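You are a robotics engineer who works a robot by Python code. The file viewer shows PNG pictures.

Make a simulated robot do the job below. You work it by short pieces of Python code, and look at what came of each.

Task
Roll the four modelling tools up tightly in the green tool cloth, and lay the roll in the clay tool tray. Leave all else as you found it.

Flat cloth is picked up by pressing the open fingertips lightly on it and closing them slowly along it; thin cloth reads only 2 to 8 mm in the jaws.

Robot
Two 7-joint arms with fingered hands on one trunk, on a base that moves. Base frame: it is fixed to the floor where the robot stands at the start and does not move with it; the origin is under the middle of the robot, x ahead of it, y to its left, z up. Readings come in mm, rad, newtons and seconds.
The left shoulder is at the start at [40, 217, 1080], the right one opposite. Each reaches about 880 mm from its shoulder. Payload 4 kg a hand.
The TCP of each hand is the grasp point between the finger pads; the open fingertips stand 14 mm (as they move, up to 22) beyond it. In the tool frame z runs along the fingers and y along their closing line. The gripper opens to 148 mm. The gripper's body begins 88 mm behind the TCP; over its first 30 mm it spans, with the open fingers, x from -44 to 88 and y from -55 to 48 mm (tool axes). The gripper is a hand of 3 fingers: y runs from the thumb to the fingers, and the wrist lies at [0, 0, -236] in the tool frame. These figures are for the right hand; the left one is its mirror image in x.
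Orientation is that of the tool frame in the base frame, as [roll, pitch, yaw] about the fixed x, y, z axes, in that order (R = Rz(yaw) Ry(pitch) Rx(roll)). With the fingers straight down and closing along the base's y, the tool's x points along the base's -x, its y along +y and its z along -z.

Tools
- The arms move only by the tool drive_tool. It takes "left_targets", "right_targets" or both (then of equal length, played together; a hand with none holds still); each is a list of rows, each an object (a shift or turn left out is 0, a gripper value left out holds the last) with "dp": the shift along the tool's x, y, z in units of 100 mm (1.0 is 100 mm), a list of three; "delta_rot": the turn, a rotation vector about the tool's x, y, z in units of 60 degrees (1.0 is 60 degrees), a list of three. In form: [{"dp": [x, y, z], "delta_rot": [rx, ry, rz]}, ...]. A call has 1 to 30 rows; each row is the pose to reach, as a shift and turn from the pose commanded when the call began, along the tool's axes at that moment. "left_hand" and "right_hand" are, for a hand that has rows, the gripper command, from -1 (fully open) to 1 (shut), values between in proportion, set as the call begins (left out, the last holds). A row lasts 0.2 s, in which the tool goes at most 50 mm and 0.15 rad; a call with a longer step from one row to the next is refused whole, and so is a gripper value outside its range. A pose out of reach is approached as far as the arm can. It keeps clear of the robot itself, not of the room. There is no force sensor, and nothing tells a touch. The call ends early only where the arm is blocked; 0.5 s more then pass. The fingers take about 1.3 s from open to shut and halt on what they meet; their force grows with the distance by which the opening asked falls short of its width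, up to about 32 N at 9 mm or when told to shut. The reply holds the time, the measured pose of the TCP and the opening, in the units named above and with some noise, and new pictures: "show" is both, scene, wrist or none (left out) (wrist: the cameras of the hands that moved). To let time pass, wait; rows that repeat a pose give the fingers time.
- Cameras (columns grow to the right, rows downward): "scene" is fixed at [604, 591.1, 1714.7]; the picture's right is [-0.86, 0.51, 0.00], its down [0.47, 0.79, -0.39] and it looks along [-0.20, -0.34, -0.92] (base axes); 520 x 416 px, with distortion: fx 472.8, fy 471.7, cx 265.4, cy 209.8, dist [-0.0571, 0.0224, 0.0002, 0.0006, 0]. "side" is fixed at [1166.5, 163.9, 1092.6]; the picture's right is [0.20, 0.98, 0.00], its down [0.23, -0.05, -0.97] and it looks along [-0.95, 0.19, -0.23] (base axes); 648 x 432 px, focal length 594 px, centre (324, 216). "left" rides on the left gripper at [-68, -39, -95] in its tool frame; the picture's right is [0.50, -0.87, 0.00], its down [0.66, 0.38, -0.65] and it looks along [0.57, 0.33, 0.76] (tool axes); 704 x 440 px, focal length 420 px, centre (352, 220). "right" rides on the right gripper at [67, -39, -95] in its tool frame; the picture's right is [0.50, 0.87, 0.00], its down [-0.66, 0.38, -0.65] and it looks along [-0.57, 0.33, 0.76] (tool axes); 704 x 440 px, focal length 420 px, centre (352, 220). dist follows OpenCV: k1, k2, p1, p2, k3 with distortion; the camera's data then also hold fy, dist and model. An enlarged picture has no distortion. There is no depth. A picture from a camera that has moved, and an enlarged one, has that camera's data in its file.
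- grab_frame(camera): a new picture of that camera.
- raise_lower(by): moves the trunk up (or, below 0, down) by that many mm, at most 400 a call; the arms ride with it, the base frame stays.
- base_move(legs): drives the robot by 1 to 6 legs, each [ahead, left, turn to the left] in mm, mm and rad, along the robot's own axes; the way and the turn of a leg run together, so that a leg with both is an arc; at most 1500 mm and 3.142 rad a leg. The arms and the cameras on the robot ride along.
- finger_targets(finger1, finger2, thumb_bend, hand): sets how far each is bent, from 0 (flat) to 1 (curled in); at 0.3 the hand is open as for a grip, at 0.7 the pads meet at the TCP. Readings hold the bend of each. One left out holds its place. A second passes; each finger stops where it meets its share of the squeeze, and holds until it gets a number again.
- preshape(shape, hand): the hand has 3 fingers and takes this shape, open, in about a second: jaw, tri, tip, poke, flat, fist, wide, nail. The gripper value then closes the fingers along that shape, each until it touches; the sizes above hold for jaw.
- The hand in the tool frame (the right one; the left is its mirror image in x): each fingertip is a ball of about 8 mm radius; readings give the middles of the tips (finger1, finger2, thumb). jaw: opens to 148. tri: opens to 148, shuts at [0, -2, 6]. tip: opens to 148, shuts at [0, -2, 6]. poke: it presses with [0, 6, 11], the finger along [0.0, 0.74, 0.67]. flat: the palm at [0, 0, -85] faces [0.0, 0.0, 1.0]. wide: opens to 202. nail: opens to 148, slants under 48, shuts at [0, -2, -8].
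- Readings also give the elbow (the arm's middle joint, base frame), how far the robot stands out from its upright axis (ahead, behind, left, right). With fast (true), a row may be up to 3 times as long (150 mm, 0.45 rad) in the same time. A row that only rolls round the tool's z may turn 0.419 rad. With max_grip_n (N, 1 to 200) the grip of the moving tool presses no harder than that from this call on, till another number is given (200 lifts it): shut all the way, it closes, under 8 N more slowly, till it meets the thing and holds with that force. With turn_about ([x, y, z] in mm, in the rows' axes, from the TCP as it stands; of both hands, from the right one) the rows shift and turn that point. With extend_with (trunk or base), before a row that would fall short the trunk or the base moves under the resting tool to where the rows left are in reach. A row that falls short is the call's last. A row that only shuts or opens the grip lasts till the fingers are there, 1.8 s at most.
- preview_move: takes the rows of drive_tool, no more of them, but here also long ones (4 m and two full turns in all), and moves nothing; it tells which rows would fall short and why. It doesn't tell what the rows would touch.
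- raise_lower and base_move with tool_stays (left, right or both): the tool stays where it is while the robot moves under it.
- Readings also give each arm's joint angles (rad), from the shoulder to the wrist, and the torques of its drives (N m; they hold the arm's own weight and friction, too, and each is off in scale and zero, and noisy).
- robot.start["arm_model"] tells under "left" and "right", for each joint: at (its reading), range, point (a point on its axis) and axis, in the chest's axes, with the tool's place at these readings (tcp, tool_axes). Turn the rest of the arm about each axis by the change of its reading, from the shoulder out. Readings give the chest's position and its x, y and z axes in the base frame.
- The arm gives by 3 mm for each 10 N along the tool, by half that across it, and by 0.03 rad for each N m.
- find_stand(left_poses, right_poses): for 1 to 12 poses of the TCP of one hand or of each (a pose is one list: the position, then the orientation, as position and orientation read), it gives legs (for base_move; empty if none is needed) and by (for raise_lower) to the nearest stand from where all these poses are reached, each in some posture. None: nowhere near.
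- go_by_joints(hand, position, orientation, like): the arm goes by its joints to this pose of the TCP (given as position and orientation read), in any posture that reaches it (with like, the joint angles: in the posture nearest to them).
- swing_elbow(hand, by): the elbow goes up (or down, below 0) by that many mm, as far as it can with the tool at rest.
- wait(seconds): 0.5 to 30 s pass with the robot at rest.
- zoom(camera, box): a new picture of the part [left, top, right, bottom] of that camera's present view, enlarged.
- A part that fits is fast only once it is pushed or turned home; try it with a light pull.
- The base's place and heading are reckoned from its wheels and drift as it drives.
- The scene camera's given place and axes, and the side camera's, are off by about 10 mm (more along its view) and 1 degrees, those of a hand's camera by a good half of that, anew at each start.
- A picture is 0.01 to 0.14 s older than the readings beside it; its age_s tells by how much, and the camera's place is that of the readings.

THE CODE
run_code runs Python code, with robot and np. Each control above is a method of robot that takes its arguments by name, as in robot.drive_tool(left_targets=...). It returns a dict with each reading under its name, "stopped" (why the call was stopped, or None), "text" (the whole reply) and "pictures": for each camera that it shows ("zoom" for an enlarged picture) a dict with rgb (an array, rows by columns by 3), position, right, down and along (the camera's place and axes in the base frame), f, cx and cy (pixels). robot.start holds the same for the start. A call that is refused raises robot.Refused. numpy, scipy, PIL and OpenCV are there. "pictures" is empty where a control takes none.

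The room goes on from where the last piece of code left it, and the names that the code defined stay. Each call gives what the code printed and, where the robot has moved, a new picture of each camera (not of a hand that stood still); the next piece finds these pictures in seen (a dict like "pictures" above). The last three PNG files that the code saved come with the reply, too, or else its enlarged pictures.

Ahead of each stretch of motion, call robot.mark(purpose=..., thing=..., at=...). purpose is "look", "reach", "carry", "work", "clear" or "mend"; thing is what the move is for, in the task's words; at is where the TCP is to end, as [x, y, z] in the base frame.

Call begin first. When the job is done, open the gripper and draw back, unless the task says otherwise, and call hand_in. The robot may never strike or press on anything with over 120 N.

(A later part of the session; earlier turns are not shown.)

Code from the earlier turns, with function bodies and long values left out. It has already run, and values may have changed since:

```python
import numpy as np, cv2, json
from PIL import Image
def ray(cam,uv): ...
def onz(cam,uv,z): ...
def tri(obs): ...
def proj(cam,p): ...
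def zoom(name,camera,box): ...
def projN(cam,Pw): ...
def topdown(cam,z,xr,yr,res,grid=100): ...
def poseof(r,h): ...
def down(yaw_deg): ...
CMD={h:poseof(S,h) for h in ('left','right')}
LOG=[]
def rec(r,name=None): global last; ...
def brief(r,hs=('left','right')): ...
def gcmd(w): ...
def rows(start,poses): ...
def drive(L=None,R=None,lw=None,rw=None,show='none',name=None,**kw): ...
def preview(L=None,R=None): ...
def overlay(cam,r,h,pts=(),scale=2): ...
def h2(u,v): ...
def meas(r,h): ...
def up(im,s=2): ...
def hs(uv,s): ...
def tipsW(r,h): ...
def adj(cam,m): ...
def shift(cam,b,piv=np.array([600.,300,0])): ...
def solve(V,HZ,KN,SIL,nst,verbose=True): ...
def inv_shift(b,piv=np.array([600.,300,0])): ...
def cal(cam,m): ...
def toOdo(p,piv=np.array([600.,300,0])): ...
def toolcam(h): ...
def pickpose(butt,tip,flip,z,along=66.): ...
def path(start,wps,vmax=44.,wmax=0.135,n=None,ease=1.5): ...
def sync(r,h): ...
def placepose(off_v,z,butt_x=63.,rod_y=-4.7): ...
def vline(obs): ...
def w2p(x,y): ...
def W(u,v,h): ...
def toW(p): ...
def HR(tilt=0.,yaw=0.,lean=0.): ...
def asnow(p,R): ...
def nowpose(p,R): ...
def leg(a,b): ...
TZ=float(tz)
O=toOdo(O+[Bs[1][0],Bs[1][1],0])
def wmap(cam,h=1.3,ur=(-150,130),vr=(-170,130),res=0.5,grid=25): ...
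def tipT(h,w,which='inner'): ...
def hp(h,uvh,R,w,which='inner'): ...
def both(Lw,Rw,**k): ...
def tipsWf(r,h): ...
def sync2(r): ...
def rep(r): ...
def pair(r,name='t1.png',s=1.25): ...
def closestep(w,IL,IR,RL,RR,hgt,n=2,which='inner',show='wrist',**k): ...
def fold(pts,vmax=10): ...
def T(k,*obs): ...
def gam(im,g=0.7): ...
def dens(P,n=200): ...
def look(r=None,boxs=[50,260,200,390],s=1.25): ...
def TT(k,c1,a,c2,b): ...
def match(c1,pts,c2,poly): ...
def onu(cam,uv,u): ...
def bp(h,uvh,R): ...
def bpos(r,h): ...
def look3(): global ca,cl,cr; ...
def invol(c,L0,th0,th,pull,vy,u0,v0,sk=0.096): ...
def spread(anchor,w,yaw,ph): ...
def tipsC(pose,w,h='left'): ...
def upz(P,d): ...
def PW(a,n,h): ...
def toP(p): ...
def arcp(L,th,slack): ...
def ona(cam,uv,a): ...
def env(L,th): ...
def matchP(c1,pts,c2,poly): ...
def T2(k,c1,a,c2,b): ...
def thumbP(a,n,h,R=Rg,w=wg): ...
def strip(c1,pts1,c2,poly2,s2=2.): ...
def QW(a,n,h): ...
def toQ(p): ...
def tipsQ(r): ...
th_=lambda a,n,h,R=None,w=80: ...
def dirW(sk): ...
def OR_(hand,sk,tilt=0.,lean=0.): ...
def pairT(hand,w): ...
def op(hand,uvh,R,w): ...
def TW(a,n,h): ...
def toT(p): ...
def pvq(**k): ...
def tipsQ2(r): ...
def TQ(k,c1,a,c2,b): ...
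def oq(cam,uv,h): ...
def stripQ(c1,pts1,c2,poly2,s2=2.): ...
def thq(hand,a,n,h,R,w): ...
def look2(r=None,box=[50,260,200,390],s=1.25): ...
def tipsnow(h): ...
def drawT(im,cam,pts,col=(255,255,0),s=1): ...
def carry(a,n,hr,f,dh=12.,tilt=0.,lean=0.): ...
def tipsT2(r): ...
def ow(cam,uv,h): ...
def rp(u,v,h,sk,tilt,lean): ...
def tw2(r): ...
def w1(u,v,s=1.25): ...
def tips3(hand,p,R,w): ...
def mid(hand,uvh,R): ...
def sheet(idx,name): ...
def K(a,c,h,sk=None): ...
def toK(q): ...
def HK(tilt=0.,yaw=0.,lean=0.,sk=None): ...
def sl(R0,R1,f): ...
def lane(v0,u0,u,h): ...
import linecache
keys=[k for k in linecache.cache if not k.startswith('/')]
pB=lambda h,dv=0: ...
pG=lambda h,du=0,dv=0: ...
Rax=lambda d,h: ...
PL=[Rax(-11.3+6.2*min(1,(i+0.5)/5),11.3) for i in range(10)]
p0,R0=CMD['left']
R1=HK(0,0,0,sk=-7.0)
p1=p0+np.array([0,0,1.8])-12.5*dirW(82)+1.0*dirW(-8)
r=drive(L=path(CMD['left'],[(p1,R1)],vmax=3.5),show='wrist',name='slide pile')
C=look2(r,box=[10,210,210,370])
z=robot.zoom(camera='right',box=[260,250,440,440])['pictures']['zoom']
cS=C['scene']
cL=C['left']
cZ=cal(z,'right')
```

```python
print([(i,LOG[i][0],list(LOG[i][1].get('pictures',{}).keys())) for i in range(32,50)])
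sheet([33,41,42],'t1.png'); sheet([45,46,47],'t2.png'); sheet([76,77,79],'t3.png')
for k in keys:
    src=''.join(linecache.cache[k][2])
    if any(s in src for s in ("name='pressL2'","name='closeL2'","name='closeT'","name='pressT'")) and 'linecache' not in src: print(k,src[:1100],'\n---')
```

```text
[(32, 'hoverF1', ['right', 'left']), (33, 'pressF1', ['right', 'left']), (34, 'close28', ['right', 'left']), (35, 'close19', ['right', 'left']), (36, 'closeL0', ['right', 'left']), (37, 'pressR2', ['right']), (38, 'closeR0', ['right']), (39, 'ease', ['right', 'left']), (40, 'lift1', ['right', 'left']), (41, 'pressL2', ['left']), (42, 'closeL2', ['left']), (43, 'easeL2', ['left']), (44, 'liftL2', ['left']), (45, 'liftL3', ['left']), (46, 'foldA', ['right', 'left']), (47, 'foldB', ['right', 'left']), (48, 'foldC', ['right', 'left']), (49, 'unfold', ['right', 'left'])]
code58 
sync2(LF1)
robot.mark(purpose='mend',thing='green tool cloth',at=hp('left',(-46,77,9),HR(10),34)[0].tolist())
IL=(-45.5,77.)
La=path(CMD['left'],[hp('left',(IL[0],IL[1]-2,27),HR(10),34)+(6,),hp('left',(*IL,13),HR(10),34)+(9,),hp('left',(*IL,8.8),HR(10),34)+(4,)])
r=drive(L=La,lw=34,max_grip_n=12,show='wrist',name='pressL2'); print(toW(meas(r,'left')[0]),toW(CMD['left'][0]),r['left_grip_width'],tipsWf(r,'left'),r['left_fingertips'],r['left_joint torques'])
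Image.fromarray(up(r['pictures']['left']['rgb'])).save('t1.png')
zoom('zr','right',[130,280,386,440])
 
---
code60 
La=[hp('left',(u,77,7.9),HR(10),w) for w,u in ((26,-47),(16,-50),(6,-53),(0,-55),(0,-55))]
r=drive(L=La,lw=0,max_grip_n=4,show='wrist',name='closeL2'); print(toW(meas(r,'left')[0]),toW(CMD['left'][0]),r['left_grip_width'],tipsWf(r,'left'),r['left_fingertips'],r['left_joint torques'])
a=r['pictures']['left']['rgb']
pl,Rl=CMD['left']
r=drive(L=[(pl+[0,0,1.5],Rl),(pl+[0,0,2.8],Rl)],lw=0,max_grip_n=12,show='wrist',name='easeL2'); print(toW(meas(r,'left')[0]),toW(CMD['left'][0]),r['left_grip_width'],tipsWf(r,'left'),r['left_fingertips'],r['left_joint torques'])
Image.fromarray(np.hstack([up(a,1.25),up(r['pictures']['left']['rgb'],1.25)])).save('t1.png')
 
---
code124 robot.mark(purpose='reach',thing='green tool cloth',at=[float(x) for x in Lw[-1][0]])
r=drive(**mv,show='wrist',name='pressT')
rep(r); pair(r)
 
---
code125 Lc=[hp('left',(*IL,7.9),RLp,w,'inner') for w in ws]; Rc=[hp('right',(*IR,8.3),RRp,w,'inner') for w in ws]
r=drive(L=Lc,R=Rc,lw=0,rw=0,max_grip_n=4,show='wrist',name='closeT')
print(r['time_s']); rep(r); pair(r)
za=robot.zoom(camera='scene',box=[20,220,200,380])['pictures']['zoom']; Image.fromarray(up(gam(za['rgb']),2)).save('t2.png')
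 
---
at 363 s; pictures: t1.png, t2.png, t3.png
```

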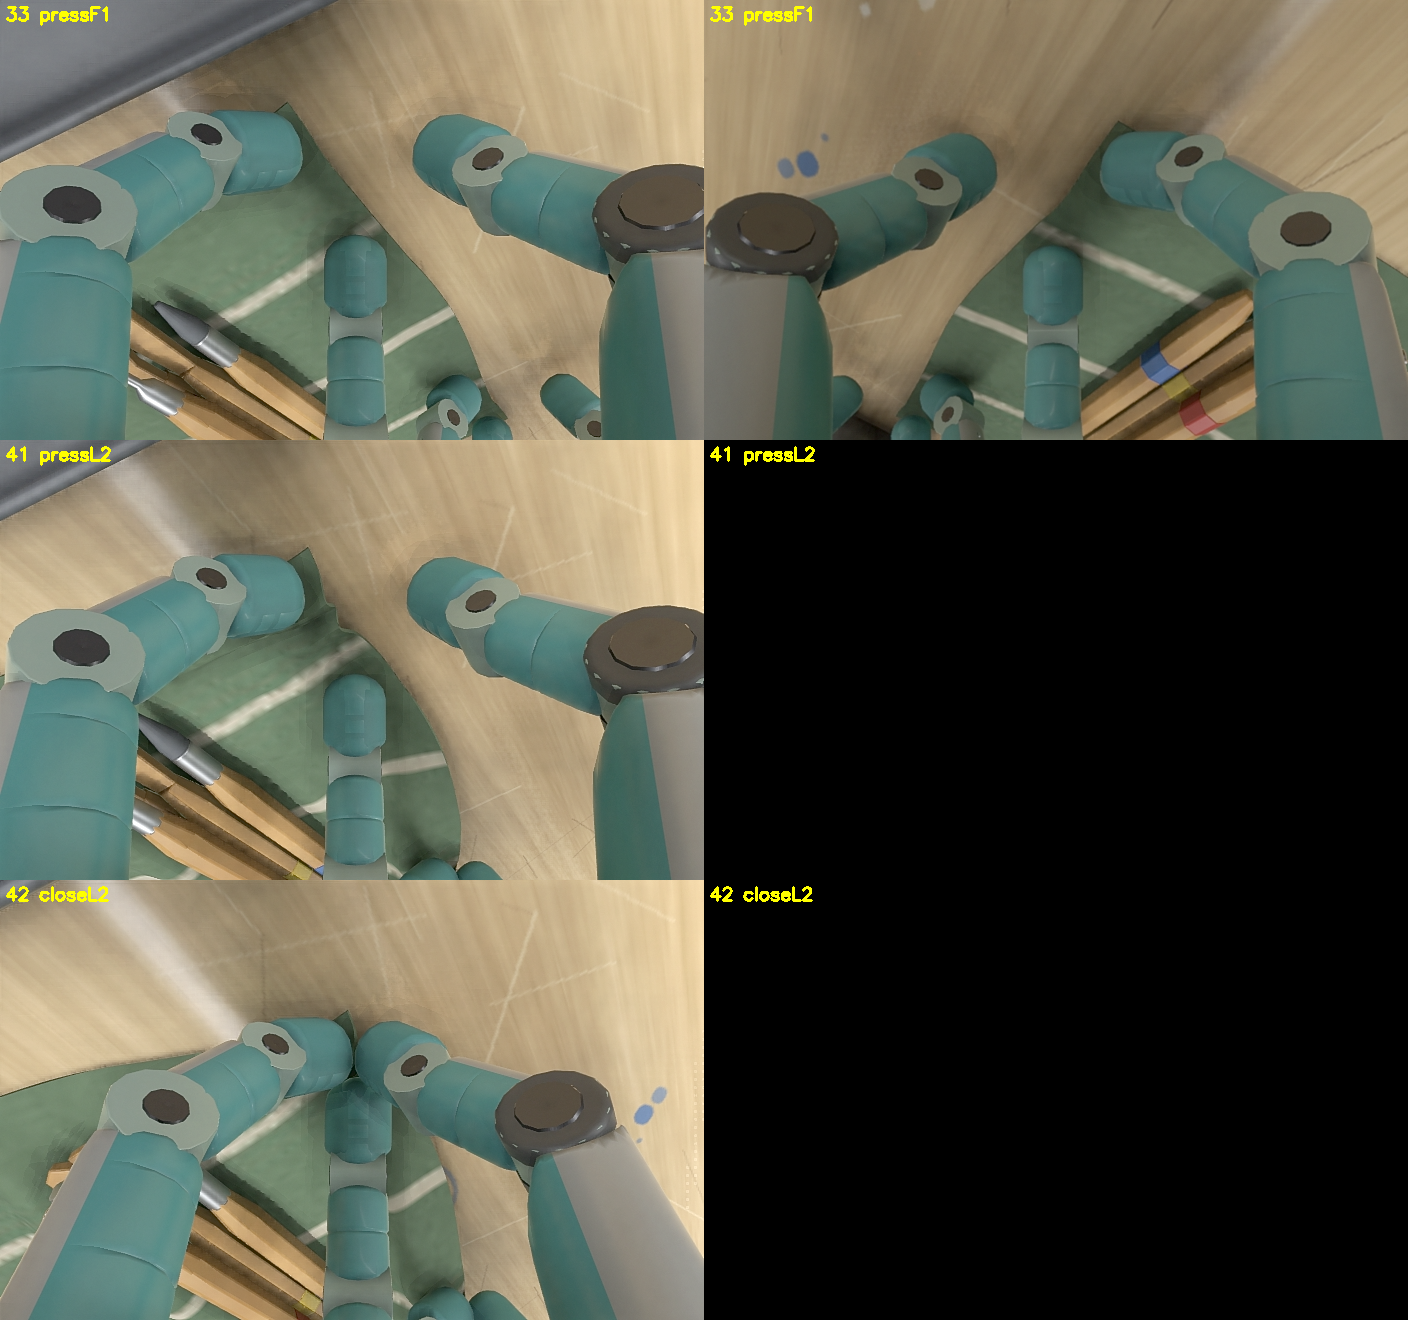

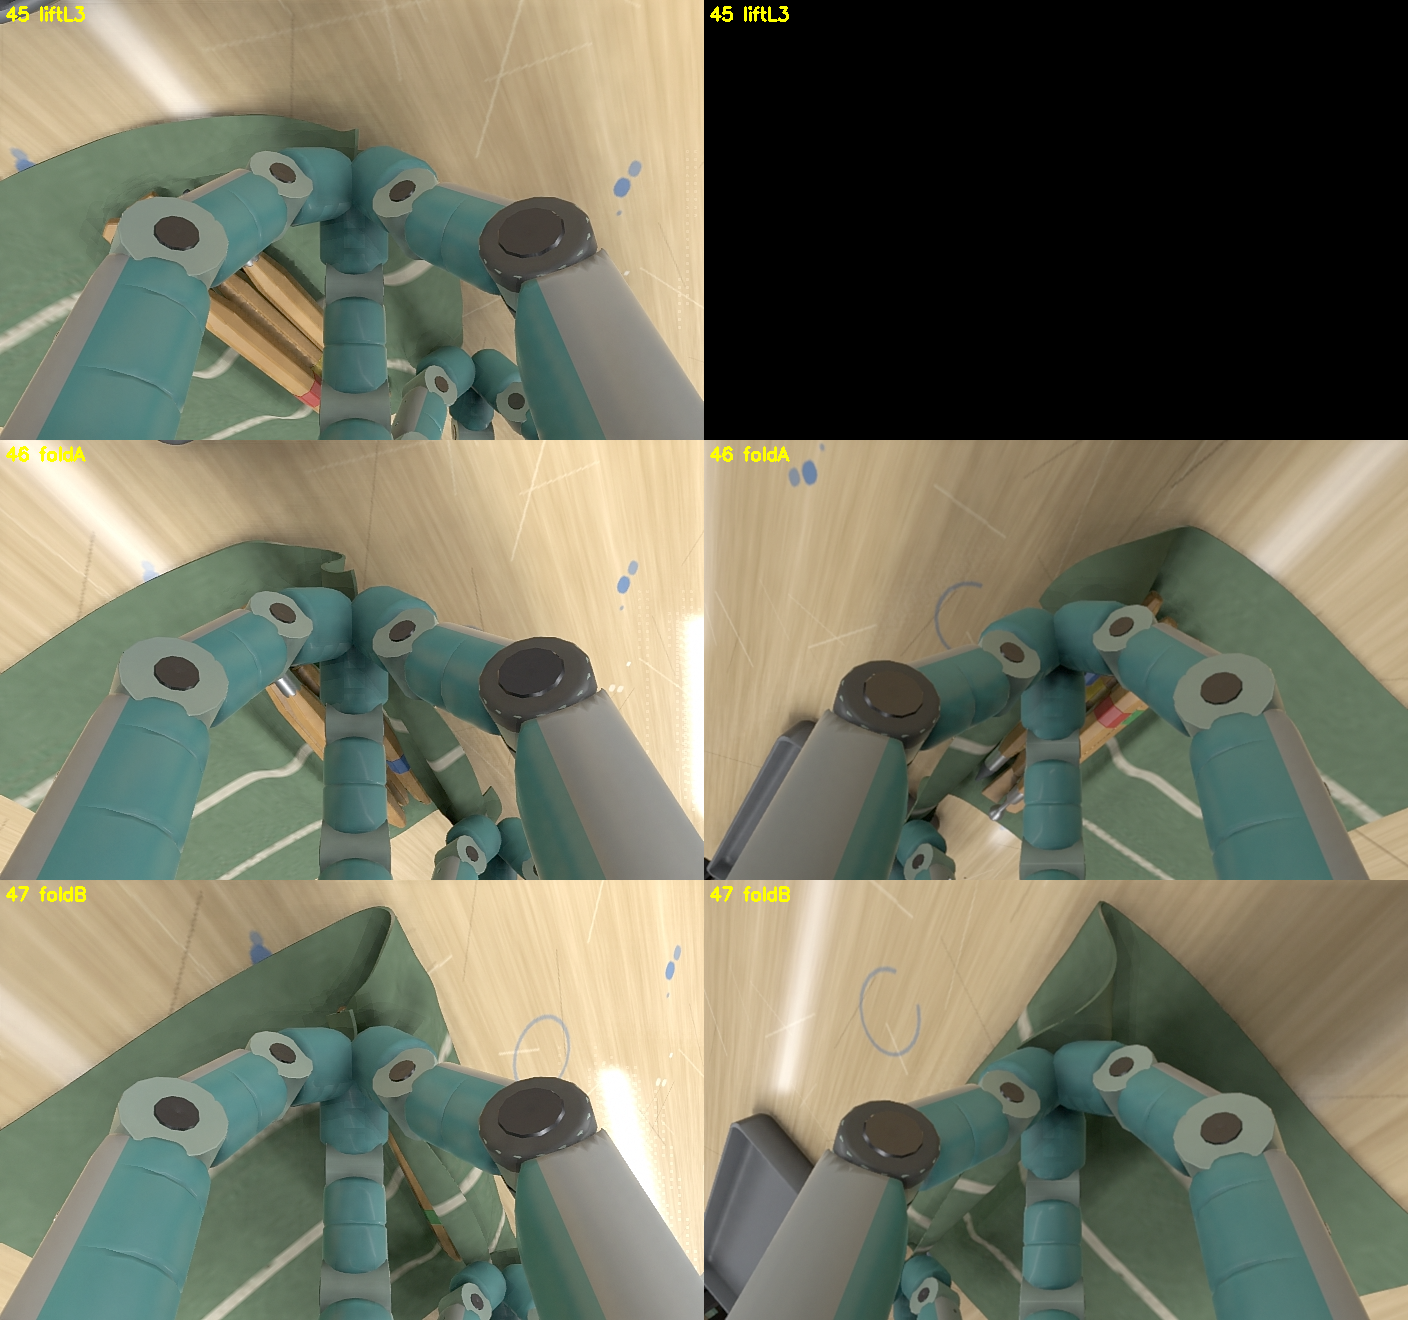

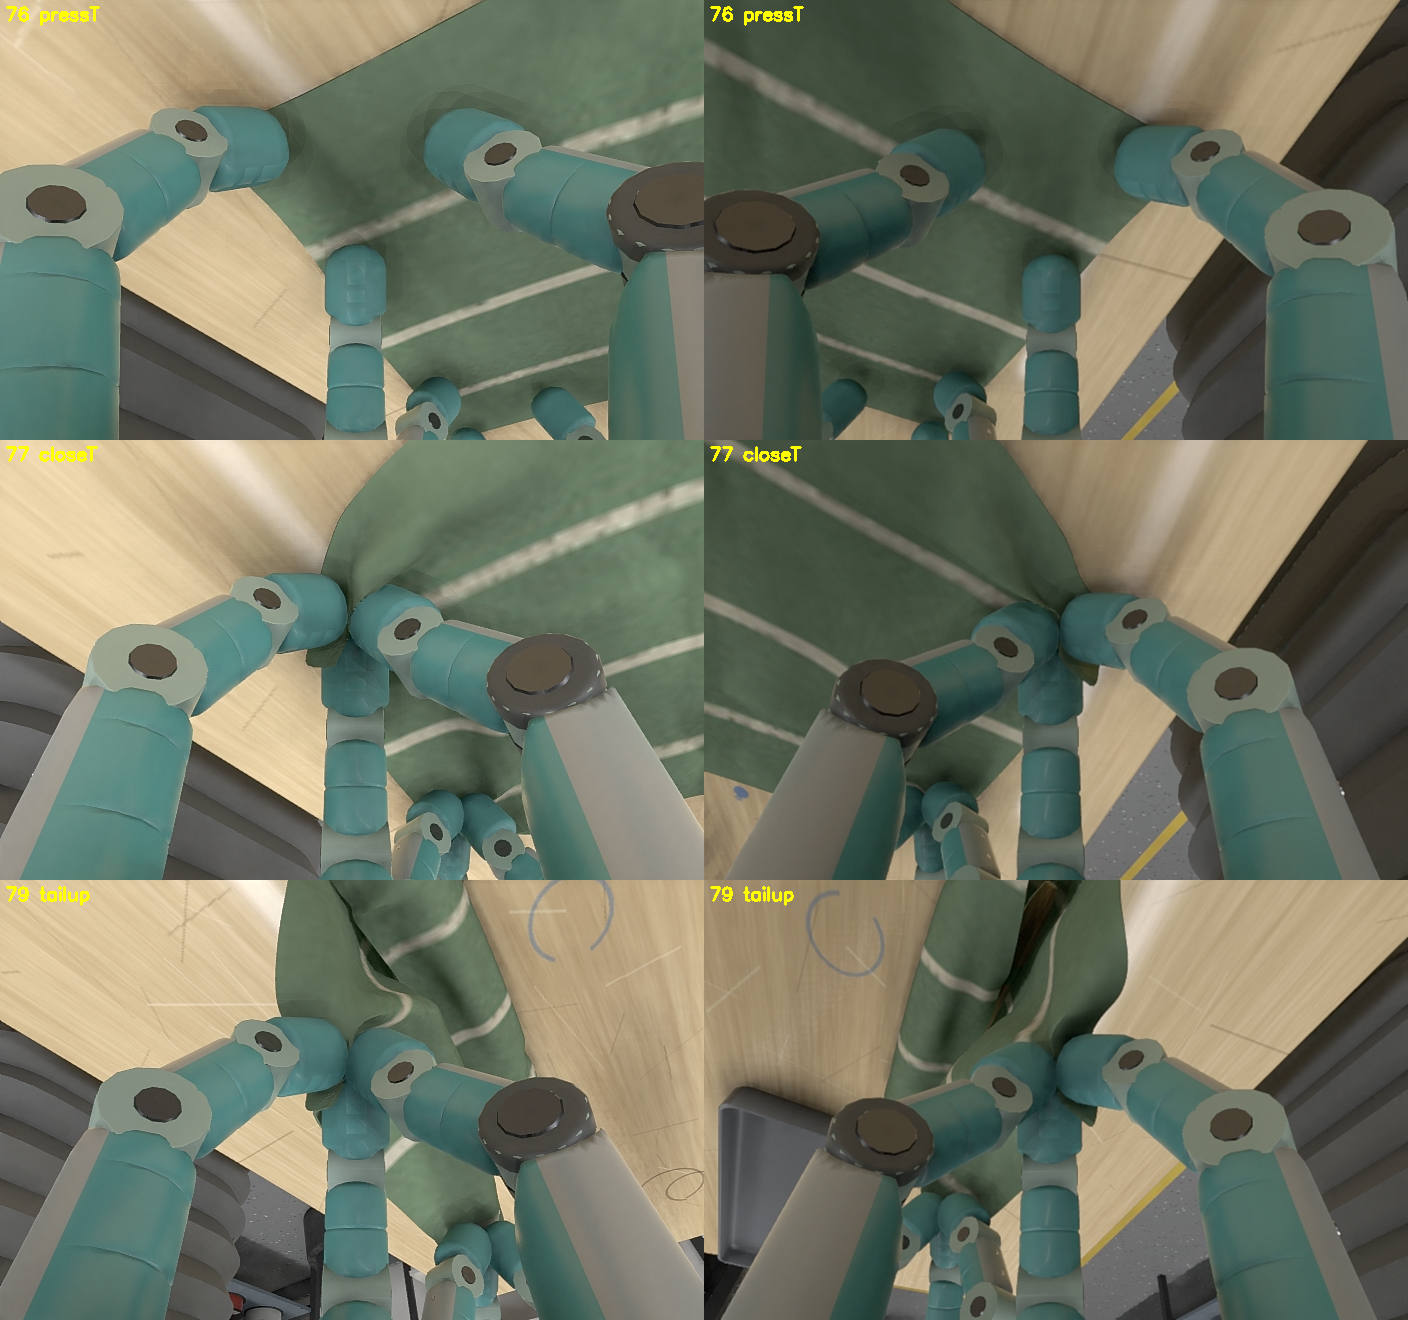

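```python
SKC=-7.2
p0,R0=CMD['left']
robot.mark(purpose='clear',thing='modelling tools',at=[float(x) for x in p0+[0,0,32]])
r=drive(L=[(p0+[0,0,d],R0) for d in (0,0,0.5,5,17,30)],lw=68,max_grip_n=200,name='let go pile'); print(tw2(r)['left'],r['left_grip_width'])
RFl=HK(10,0,0,sk=-6.5); RFr=HK(10,0,0,sk=-9.5); WF=34
IL=K(16,-0.2,0)[:2]; IR=K(117.5,-5.3,0)[:2]
Lw=[hp('left',K(45,-50,48),sl(R0,RFl,.5),WF,'inner'),hp('left',(*IL,24),RFl,WF,'inner'),hp('left',(*IL,15),RFl,WF,'inner')+(8,)]
Rw=[hp('right',K(140,-12,42),RFr,WF,'inner'),hp('right',(*IR,24),RFr,WF,'inner'),hp('right',(*IR,15),RFr,WF,'inner')+(8,)]
mv=both(Lw,Rw,vmax=30); print(len(mv['L']),pvq(**mv),[round(float(np.linalg.norm(a[0]-b[0]))) for a,b in zip(mv['L'],mv['R'])])
for p,R in mv['L']: print([toK(t).round(0).tolist() for t in tips3('left',p,R,WF)])
```

```text
[[22.6, -108.6, 42.7], [95.5, -117.2, 41.8], [66.2, -50.2, 42.5]] 68.2
7 every row is in reach [152, 150, 147, 141, 145, 145, 145]
[[43.0, -89.0, 45.0], [86.0, -88.0, 45.0], [64.0, -51.0, 46.0]]
[[21.0, -71.0, 48.0], [65.0, -71.0, 48.0], [43.0, -34.0, 50.0]]
[[1.0, -49.0, 48.0], [44.0, -49.0, 48.0], [22.0, -12.0, 51.0]]
[[-15.0, -24.0, 42.0], [28.0, -24.0, 42.0], [6.0, 13.0, 47.0]]
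[[-27.0, -2.0, 28.0], [16.0, -1.0, 28.0], [-6.0, 36.0, 34.0]]
[[-27.0, -1.0, 18.0], [16.0, -0.0, 18.0], [-6.0, 36.0, 24.0]]
[[-27.0, -1.0, 15.0], [16.0, -0.0, 15.0], [-6.0, 36.0, 22.0]]
at 365 s; pictures: scene, left, side
```

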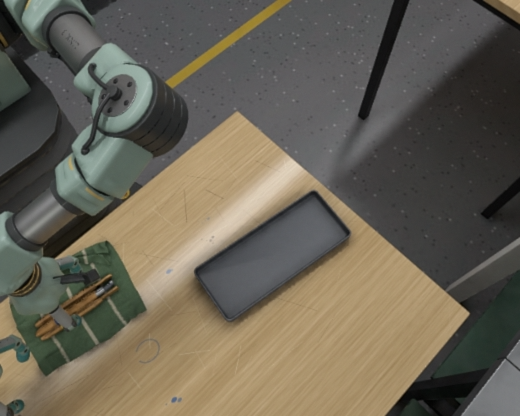

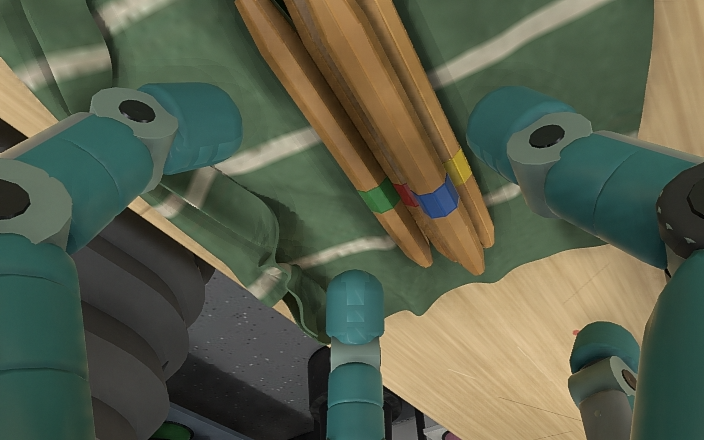

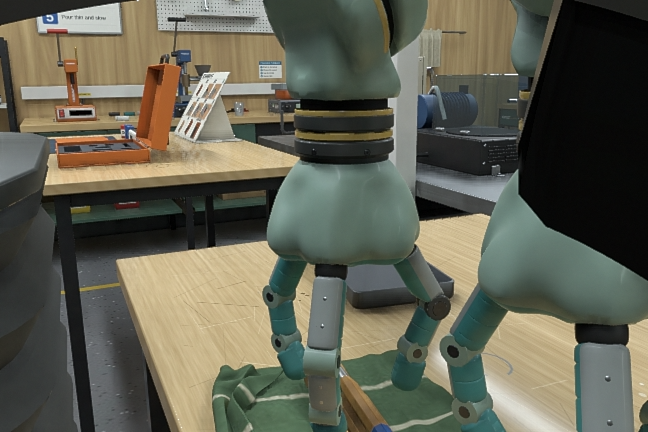

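```python
robot.mark(purpose='reach',thing='green tool cloth',at=[float(x) for x in Lw[-1][0]])
r=drive(**mv,lw=WF,rw=WF,max_grip_n=200,show='wrist',name='over flap corners')
tK=lambda r:{h:[toK(t).round(1).tolist() for t in tipsWf(r,h)] for h in ('left','right')}
print(tK(r),r['left_grip_width'],r['right_grip_width'])
C=look2(r,box=[10,230,210,390])
def kmap(cam,h,ar=(-70,200),cr=(-180,40),res=0.3,grid=25):
    As=np.arange(ar[0],ar[1],res); cs=np.arange(cr[1],cr[0],-res); Ag,Cg=np.meshgrid(As,cs)
    Pw=O+Ag[...,None]*dirW(SKC)+Cg[...,None]*dirW(SKC+90)+np.array([0,0,TZ+h])
    u,v=projN(cam,Pw); im=cv2.remap(np.ascontiguousarray(cam['rgb']),u.astype(np.float32),v.astype(np.float32),cv2.INTER_CUBIC); im=gam(im,.7).copy(); ov=im.copy()
    xs=np.arange(np.ceil(ar[0]/grid)*grid,ar[1],grid); ys=np.arange(np.ceil(cr[0]/grid)*grid,cr[1],grid)
    for x in xs: c=int(round((x-ar[0])/res)); cv2.line(ov,(c,0),(c,im.shape[0]),(255,255,0),1)
    for y in ys: q=int(round((cr[1]-y)/res)); cv2.line(ov,(0,q),(im.shape[1],q),(255,255,0),1)
    im=cv2.addWeighted(im,.7,ov,.3,0)
    for x in xs: cv2.putText(im,str(int(x)),(int(round((x-ar[0])/res))+2,10),0,0.36,(255,255,255),1)
    for y in ys: cv2.putText(im,str(int(y)),(2,int(round((cr[1]-y)/res))-2),0,0.36,(255,255,255),1)
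    return im
Image.fromarray(np.hstack([kmap(C['left'],3,(-70,90),(-110,30),.2),kmap(C['right'],3,(50,200),(-110,30),.2)])).save('t3.png')
```

```text
{'left': [[-27.9, -4.1, 15.2], [15.9, -1.7, 14.3], [-5.8, 34.0, 20.6]], 'right': [[159.6, -6.5, 14.5], [116.2, -3.9, 14.1], [139.9, 30.8, 20.9]]} 33.9 34.0
at 368 s; pictures: scene, right, left, side, t1.png, t2.png, t3.png
```

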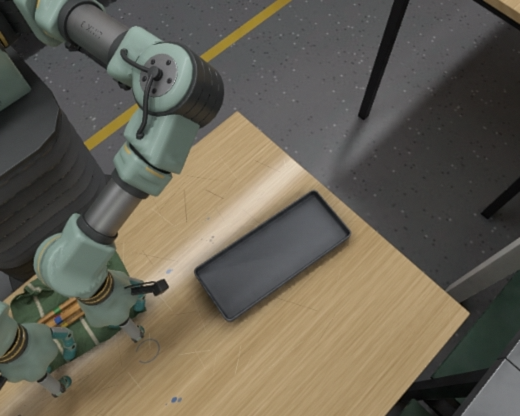

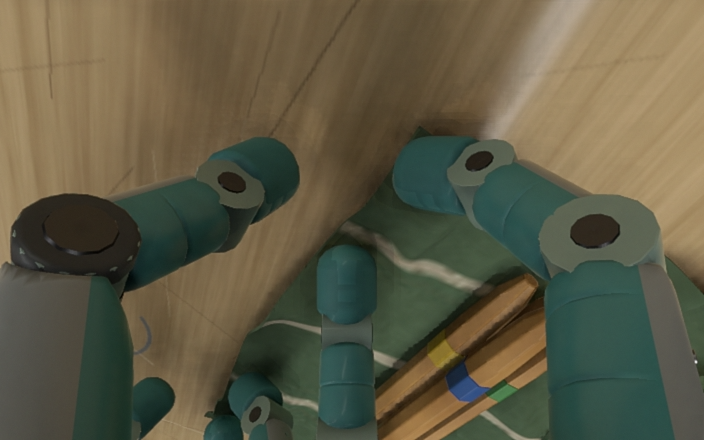

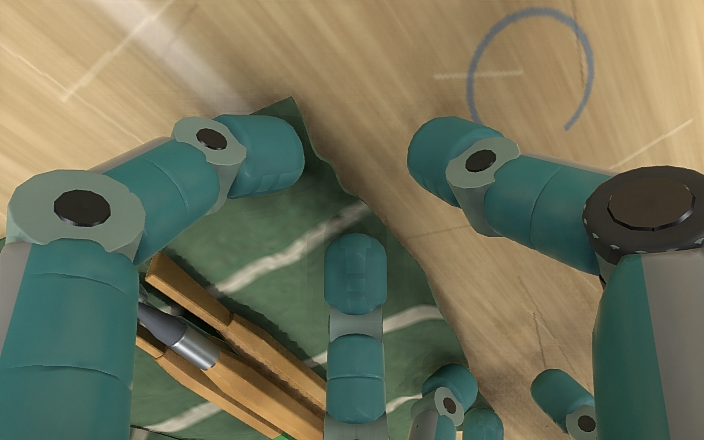

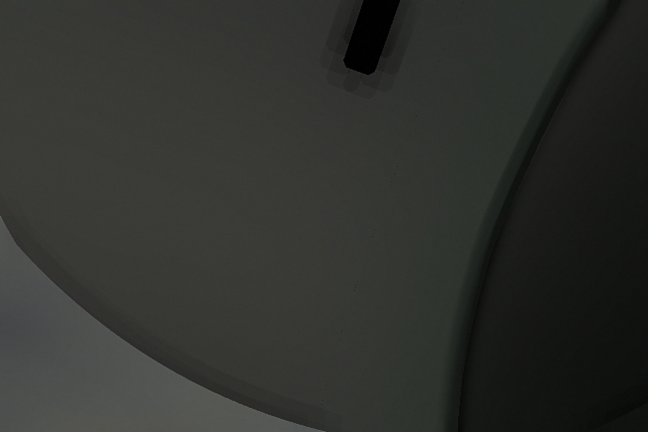

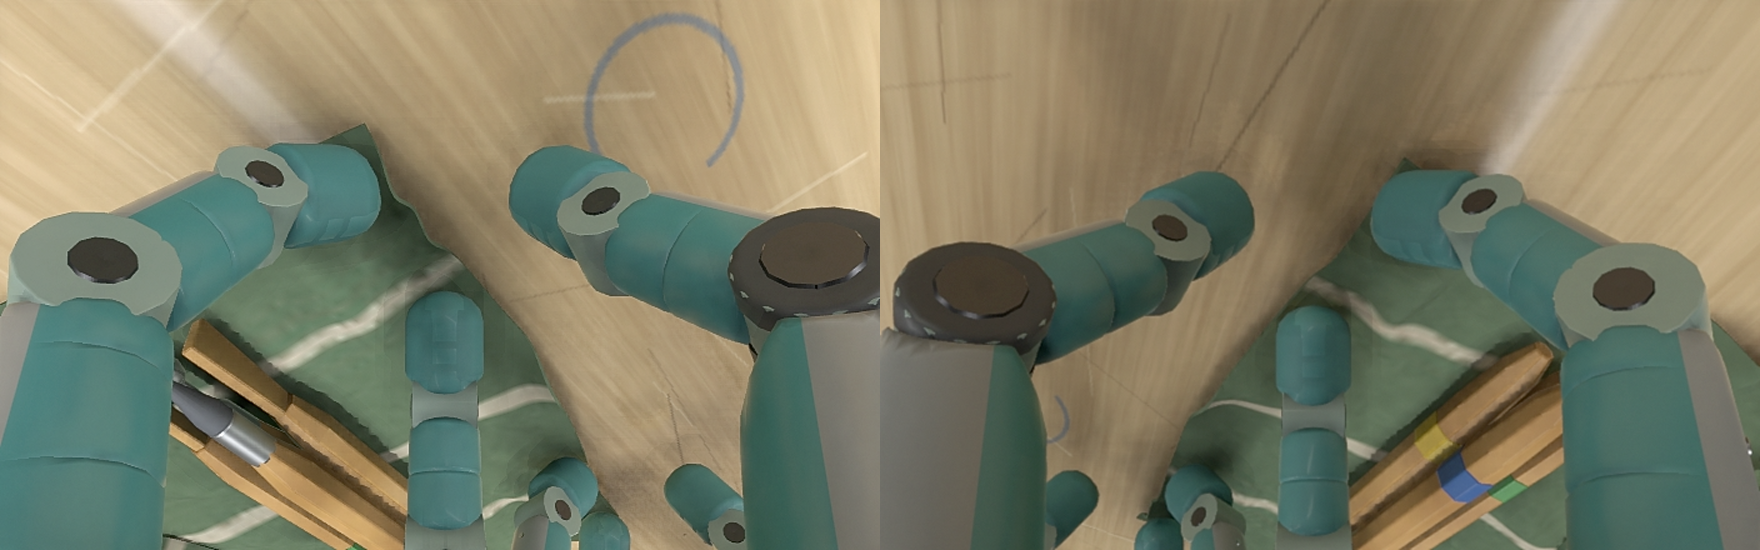

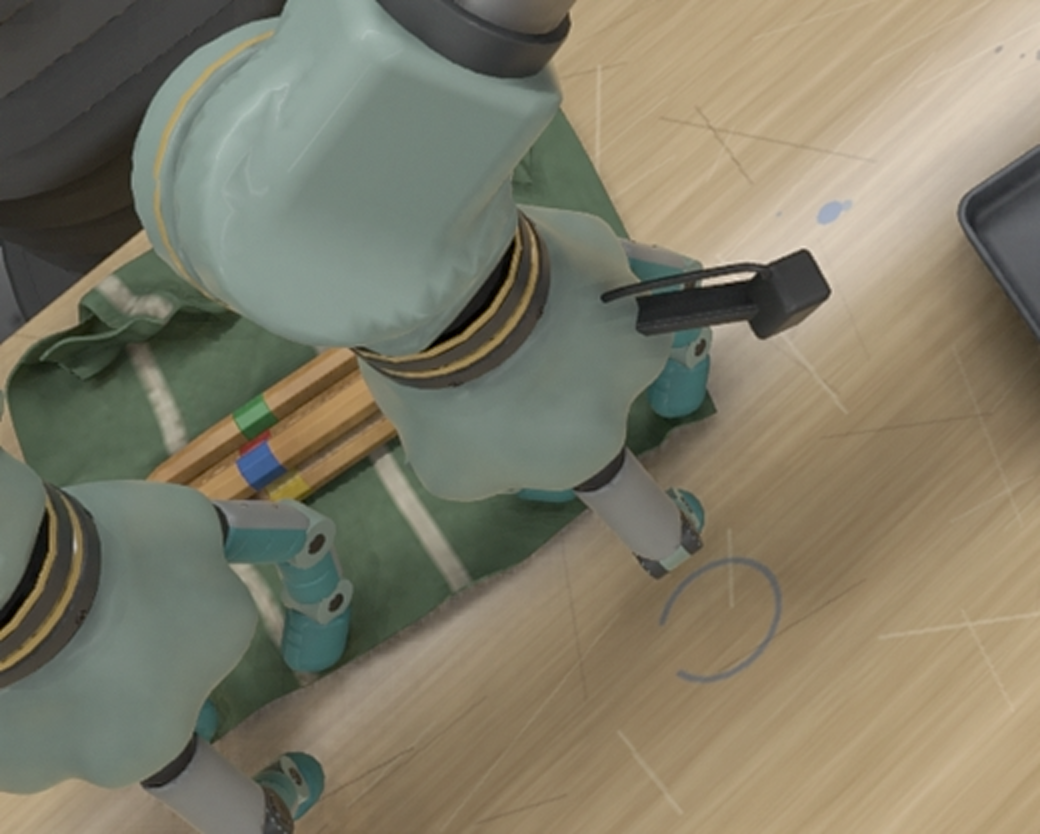

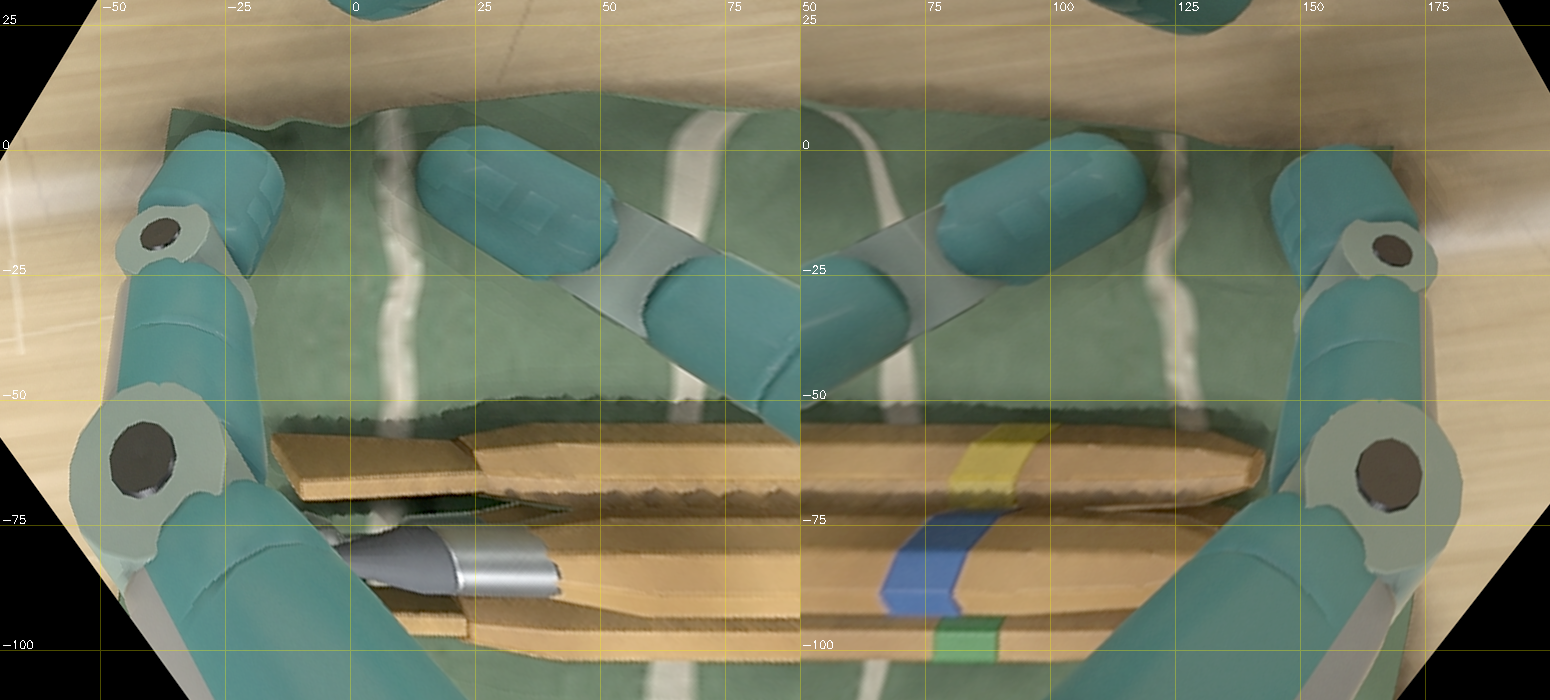

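```python
IRk=(117.5,-6.8); ILk=(16,-0.2)
fL=lambda w,h,da=0: hp('left',K(ILk[0]+da,ILk[1],h),RFl,w,'inner'); fR=lambda w,h,da=0: hp('right',K(IRk[0]+da,IRk[1],h),RFr,w,'inner')
r=drive(L=[fL(WF,11),fL(WF,8.5)],R=[fR(WF,11),fR(WF,8.8)],name='press flap'); print(tK(r))
ws=(26,17,9,3,0,0,0)
r=drive(L=[fL(w,7.9,-3*(1-w/34)) for w in ws],R=[fR(w,8.3,3*(1-w/34)) for w in ws],lw=0,rw=0,max_grip_n=4,name='close flap'); print(tK(r),r['left_grip_width'],r['right_grip_width'])
r=drive(L=[fL(0,9.4,-3),fL(0,10.7,-3),fL(0,10.7,-3)],R=[fR(0,9.8,3),fR(0,11.1,3),fR(0,11.1,3)],lw=0,rw=0,max_grip_n=12,show='wrist',name='ease flap'); print(tK(r),r['left_grip_width'],r['right_grip_width'])
C=look2(r,box=[10,230,210,390])
```

```text
{'left': [[-27.6, -2.4, 9.7], [16.2, -1.1, 9.2], [-5.6, 34.6, 15.5]], 'right': [[161.6, -7.0, 9.9], [118.2, -4.4, 9.5], [141.9, 30.3, 16.3]]}
{'left': [[-0.1, 0.3, 9.7], [14.6, -0.4, 10.8], [5.9, 9.4, 11.3]], 'right': [[138.5, -8.7, 11.3], [120.5, -5.2, 11.4], [128.1, 3.4, 11.1]]} 0.0 0.0
{'left': [[-0.2, -0.3, 10.1], [13.9, -0.4, 11.4], [7.2, 8.3, 11.1]], 'right': [[136.4, -7.5, 10.8], [121.3, -5.1, 10.3], [127.2, 2.4, 11.4]]} 0.0 0.0
at 372 s; pictures: scene, right, left, side, t1.png, t2.png
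```

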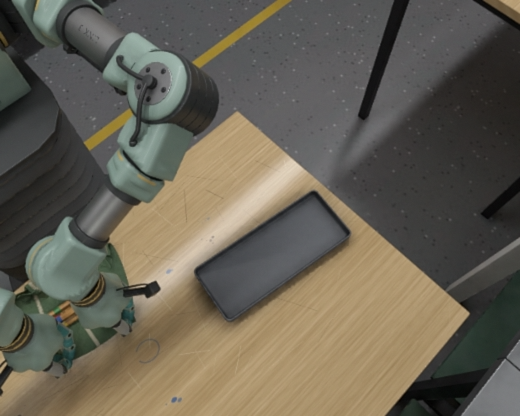

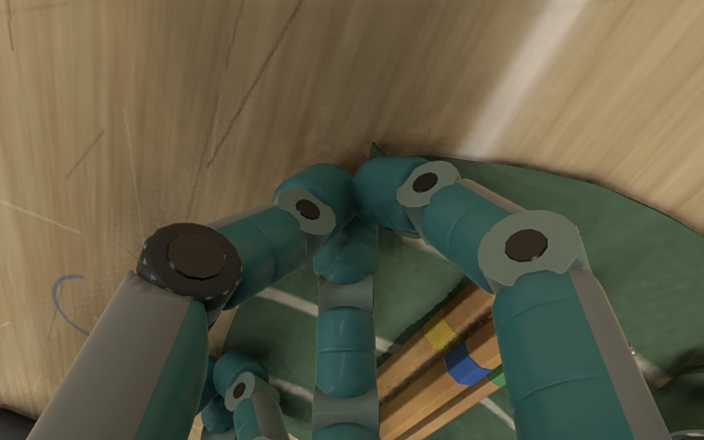

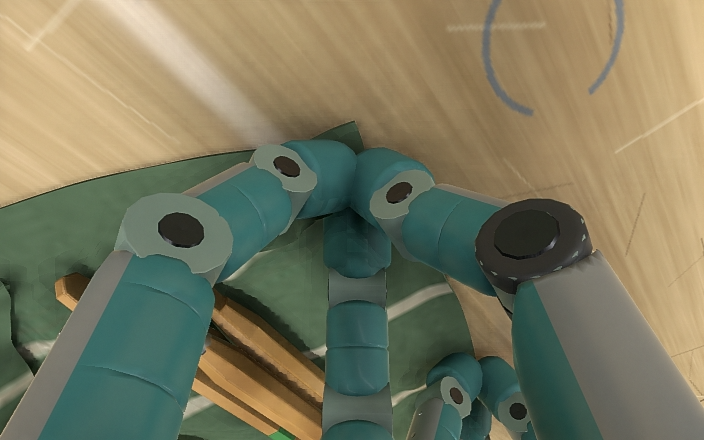

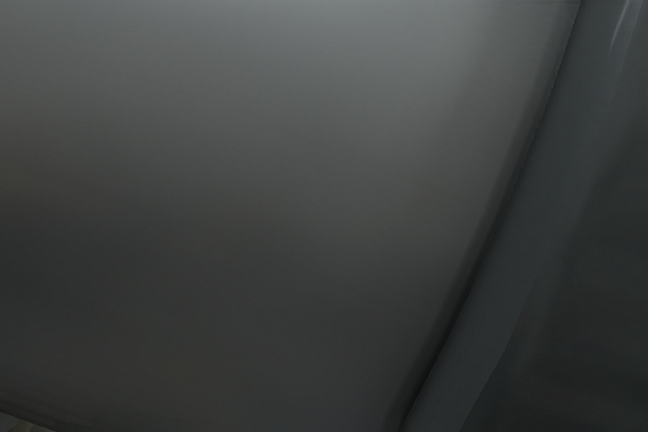

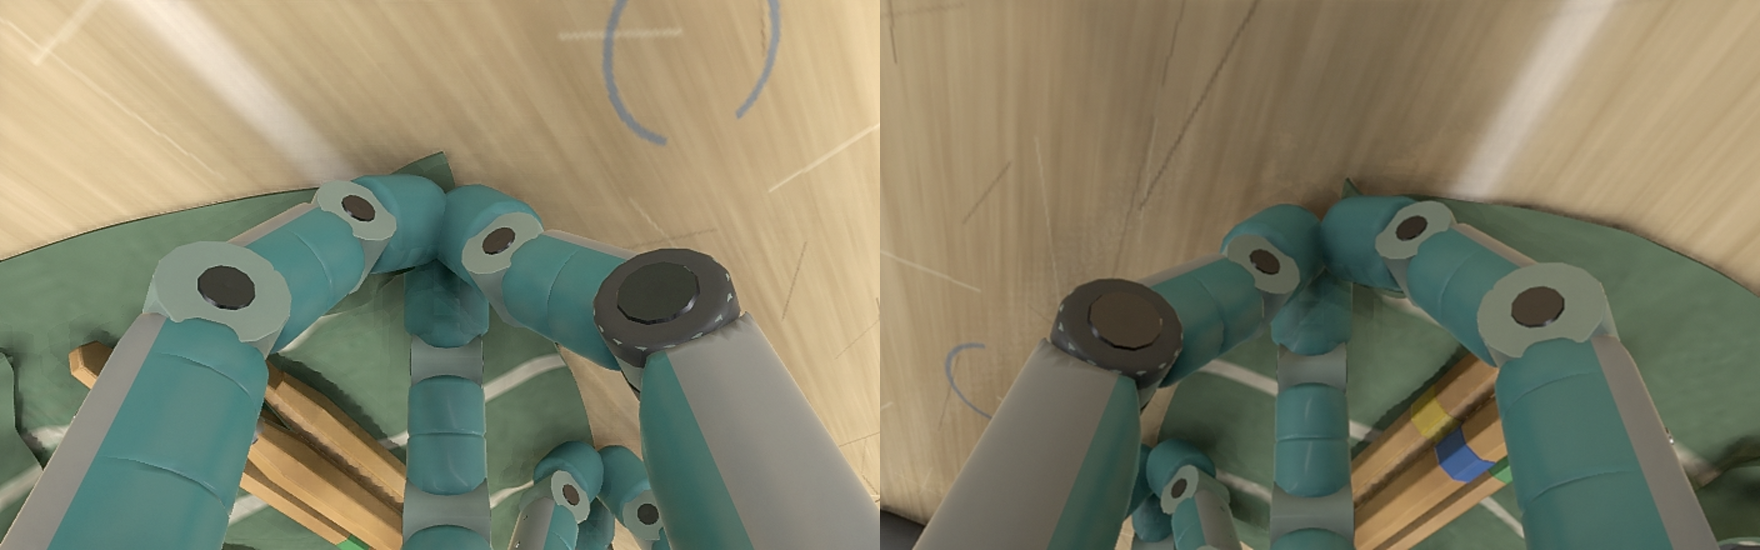

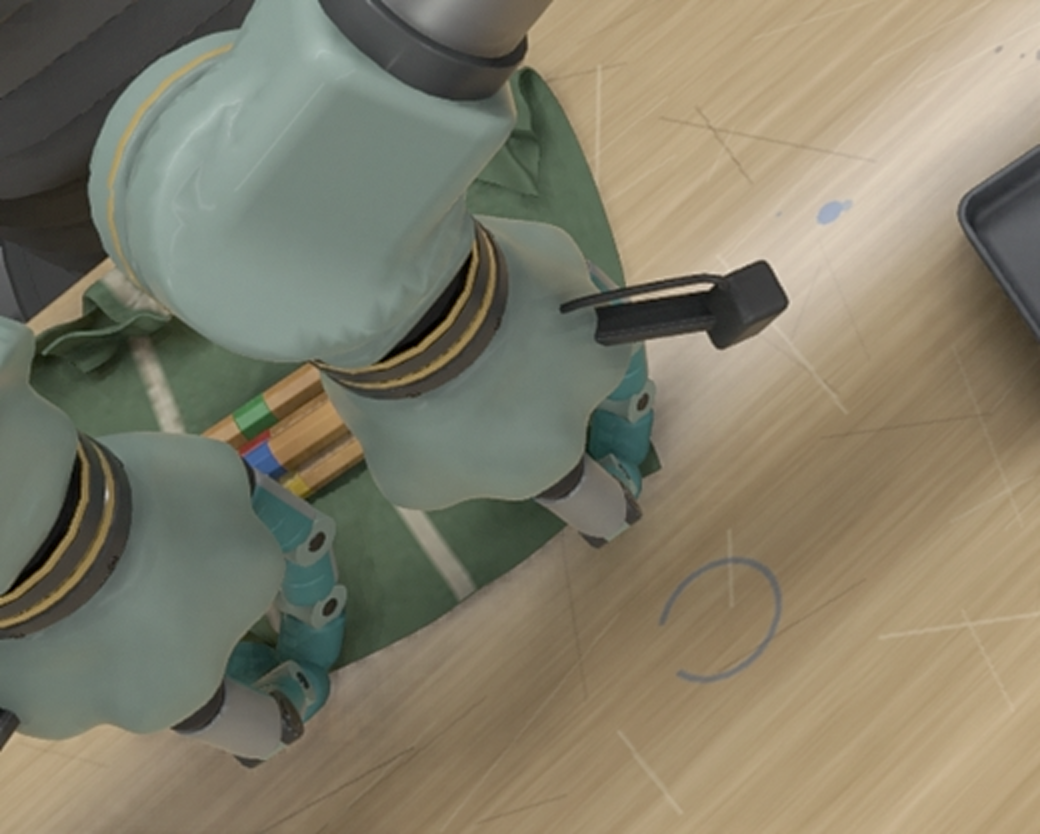

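```python
print([toK(toW(CMD[h][0]+CMD[h][1].apply([0,0,6]))).round(1) for h in ('left','right')])
aL=6.3; aR=127.4
fl=lambda c,h,t,a=None: mid('left',K(aL if a is None else a,c,h),HK(t,0,0,sk=-6.5)); fr=lambda c,h,t,a=None: mid('right',K(aR if a is None else a,c,h),HK(t,0,0,sk=-9.5))
Lw=[fl(-3,22,11)+(7,),fl(-24,42,16)+(12,)]; Rw=[fr(-8,22,11)+(7,),fr(-27,40,16)+(12,)]
mv=both(Lw,Rw)
robot.mark(purpose='work',thing='green tool cloth',at=[float(x) for x in fl(-78,35,30)[0]])
r=drive(**mv,show='wrist',name='raise flap'); print(tK(r),r['left_grip_width'],r['right_grip_width'])
C=look2(r,box=[10,230,210,390])
for t in (25,32,40):
    Lw=[fl(-48,48,(16+t)/2),fl(-68,42,t),fl(-78,35,t)]; Rw=[fr(-48,46,(16+t)/2),fr(-67,41,t),fr(-76,35,t)]
    print(t,pvq(**both(Lw,Rw,vmax=12)))
```

```text
[array([ 6. ,  3.7, 11.4]), array([127.6,  -3.1,  11.8])]
{'left': [[-0.9, -28.1, 40.7], [12.9, -27.9, 41.8], [6.2, -19.2, 42.5]], 'right': [[136.0, -29.7, 40.3], [120.1, -28.8, 39.9], [126.8, -20.1, 41.7]]} 0.0 0.0
25 every row is in reach
32 right hand would fall short: row 6, 7 (row 6: joint 4 at its end (1 is at the shoulder); short by 5.0 mm and 0.0 rad; the last pose is in reach with the trunk moved by 50
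40 right hand would fall short: row 5, 6, 7 (row 5: joint 4 at its end (1 is at the shoulder); short by 8.0 mm and 0.07 rad; the last pose is in reach with the trunk moved b
at 373 s; pictures: scene, right, left, side, t1.png, t2.png
```

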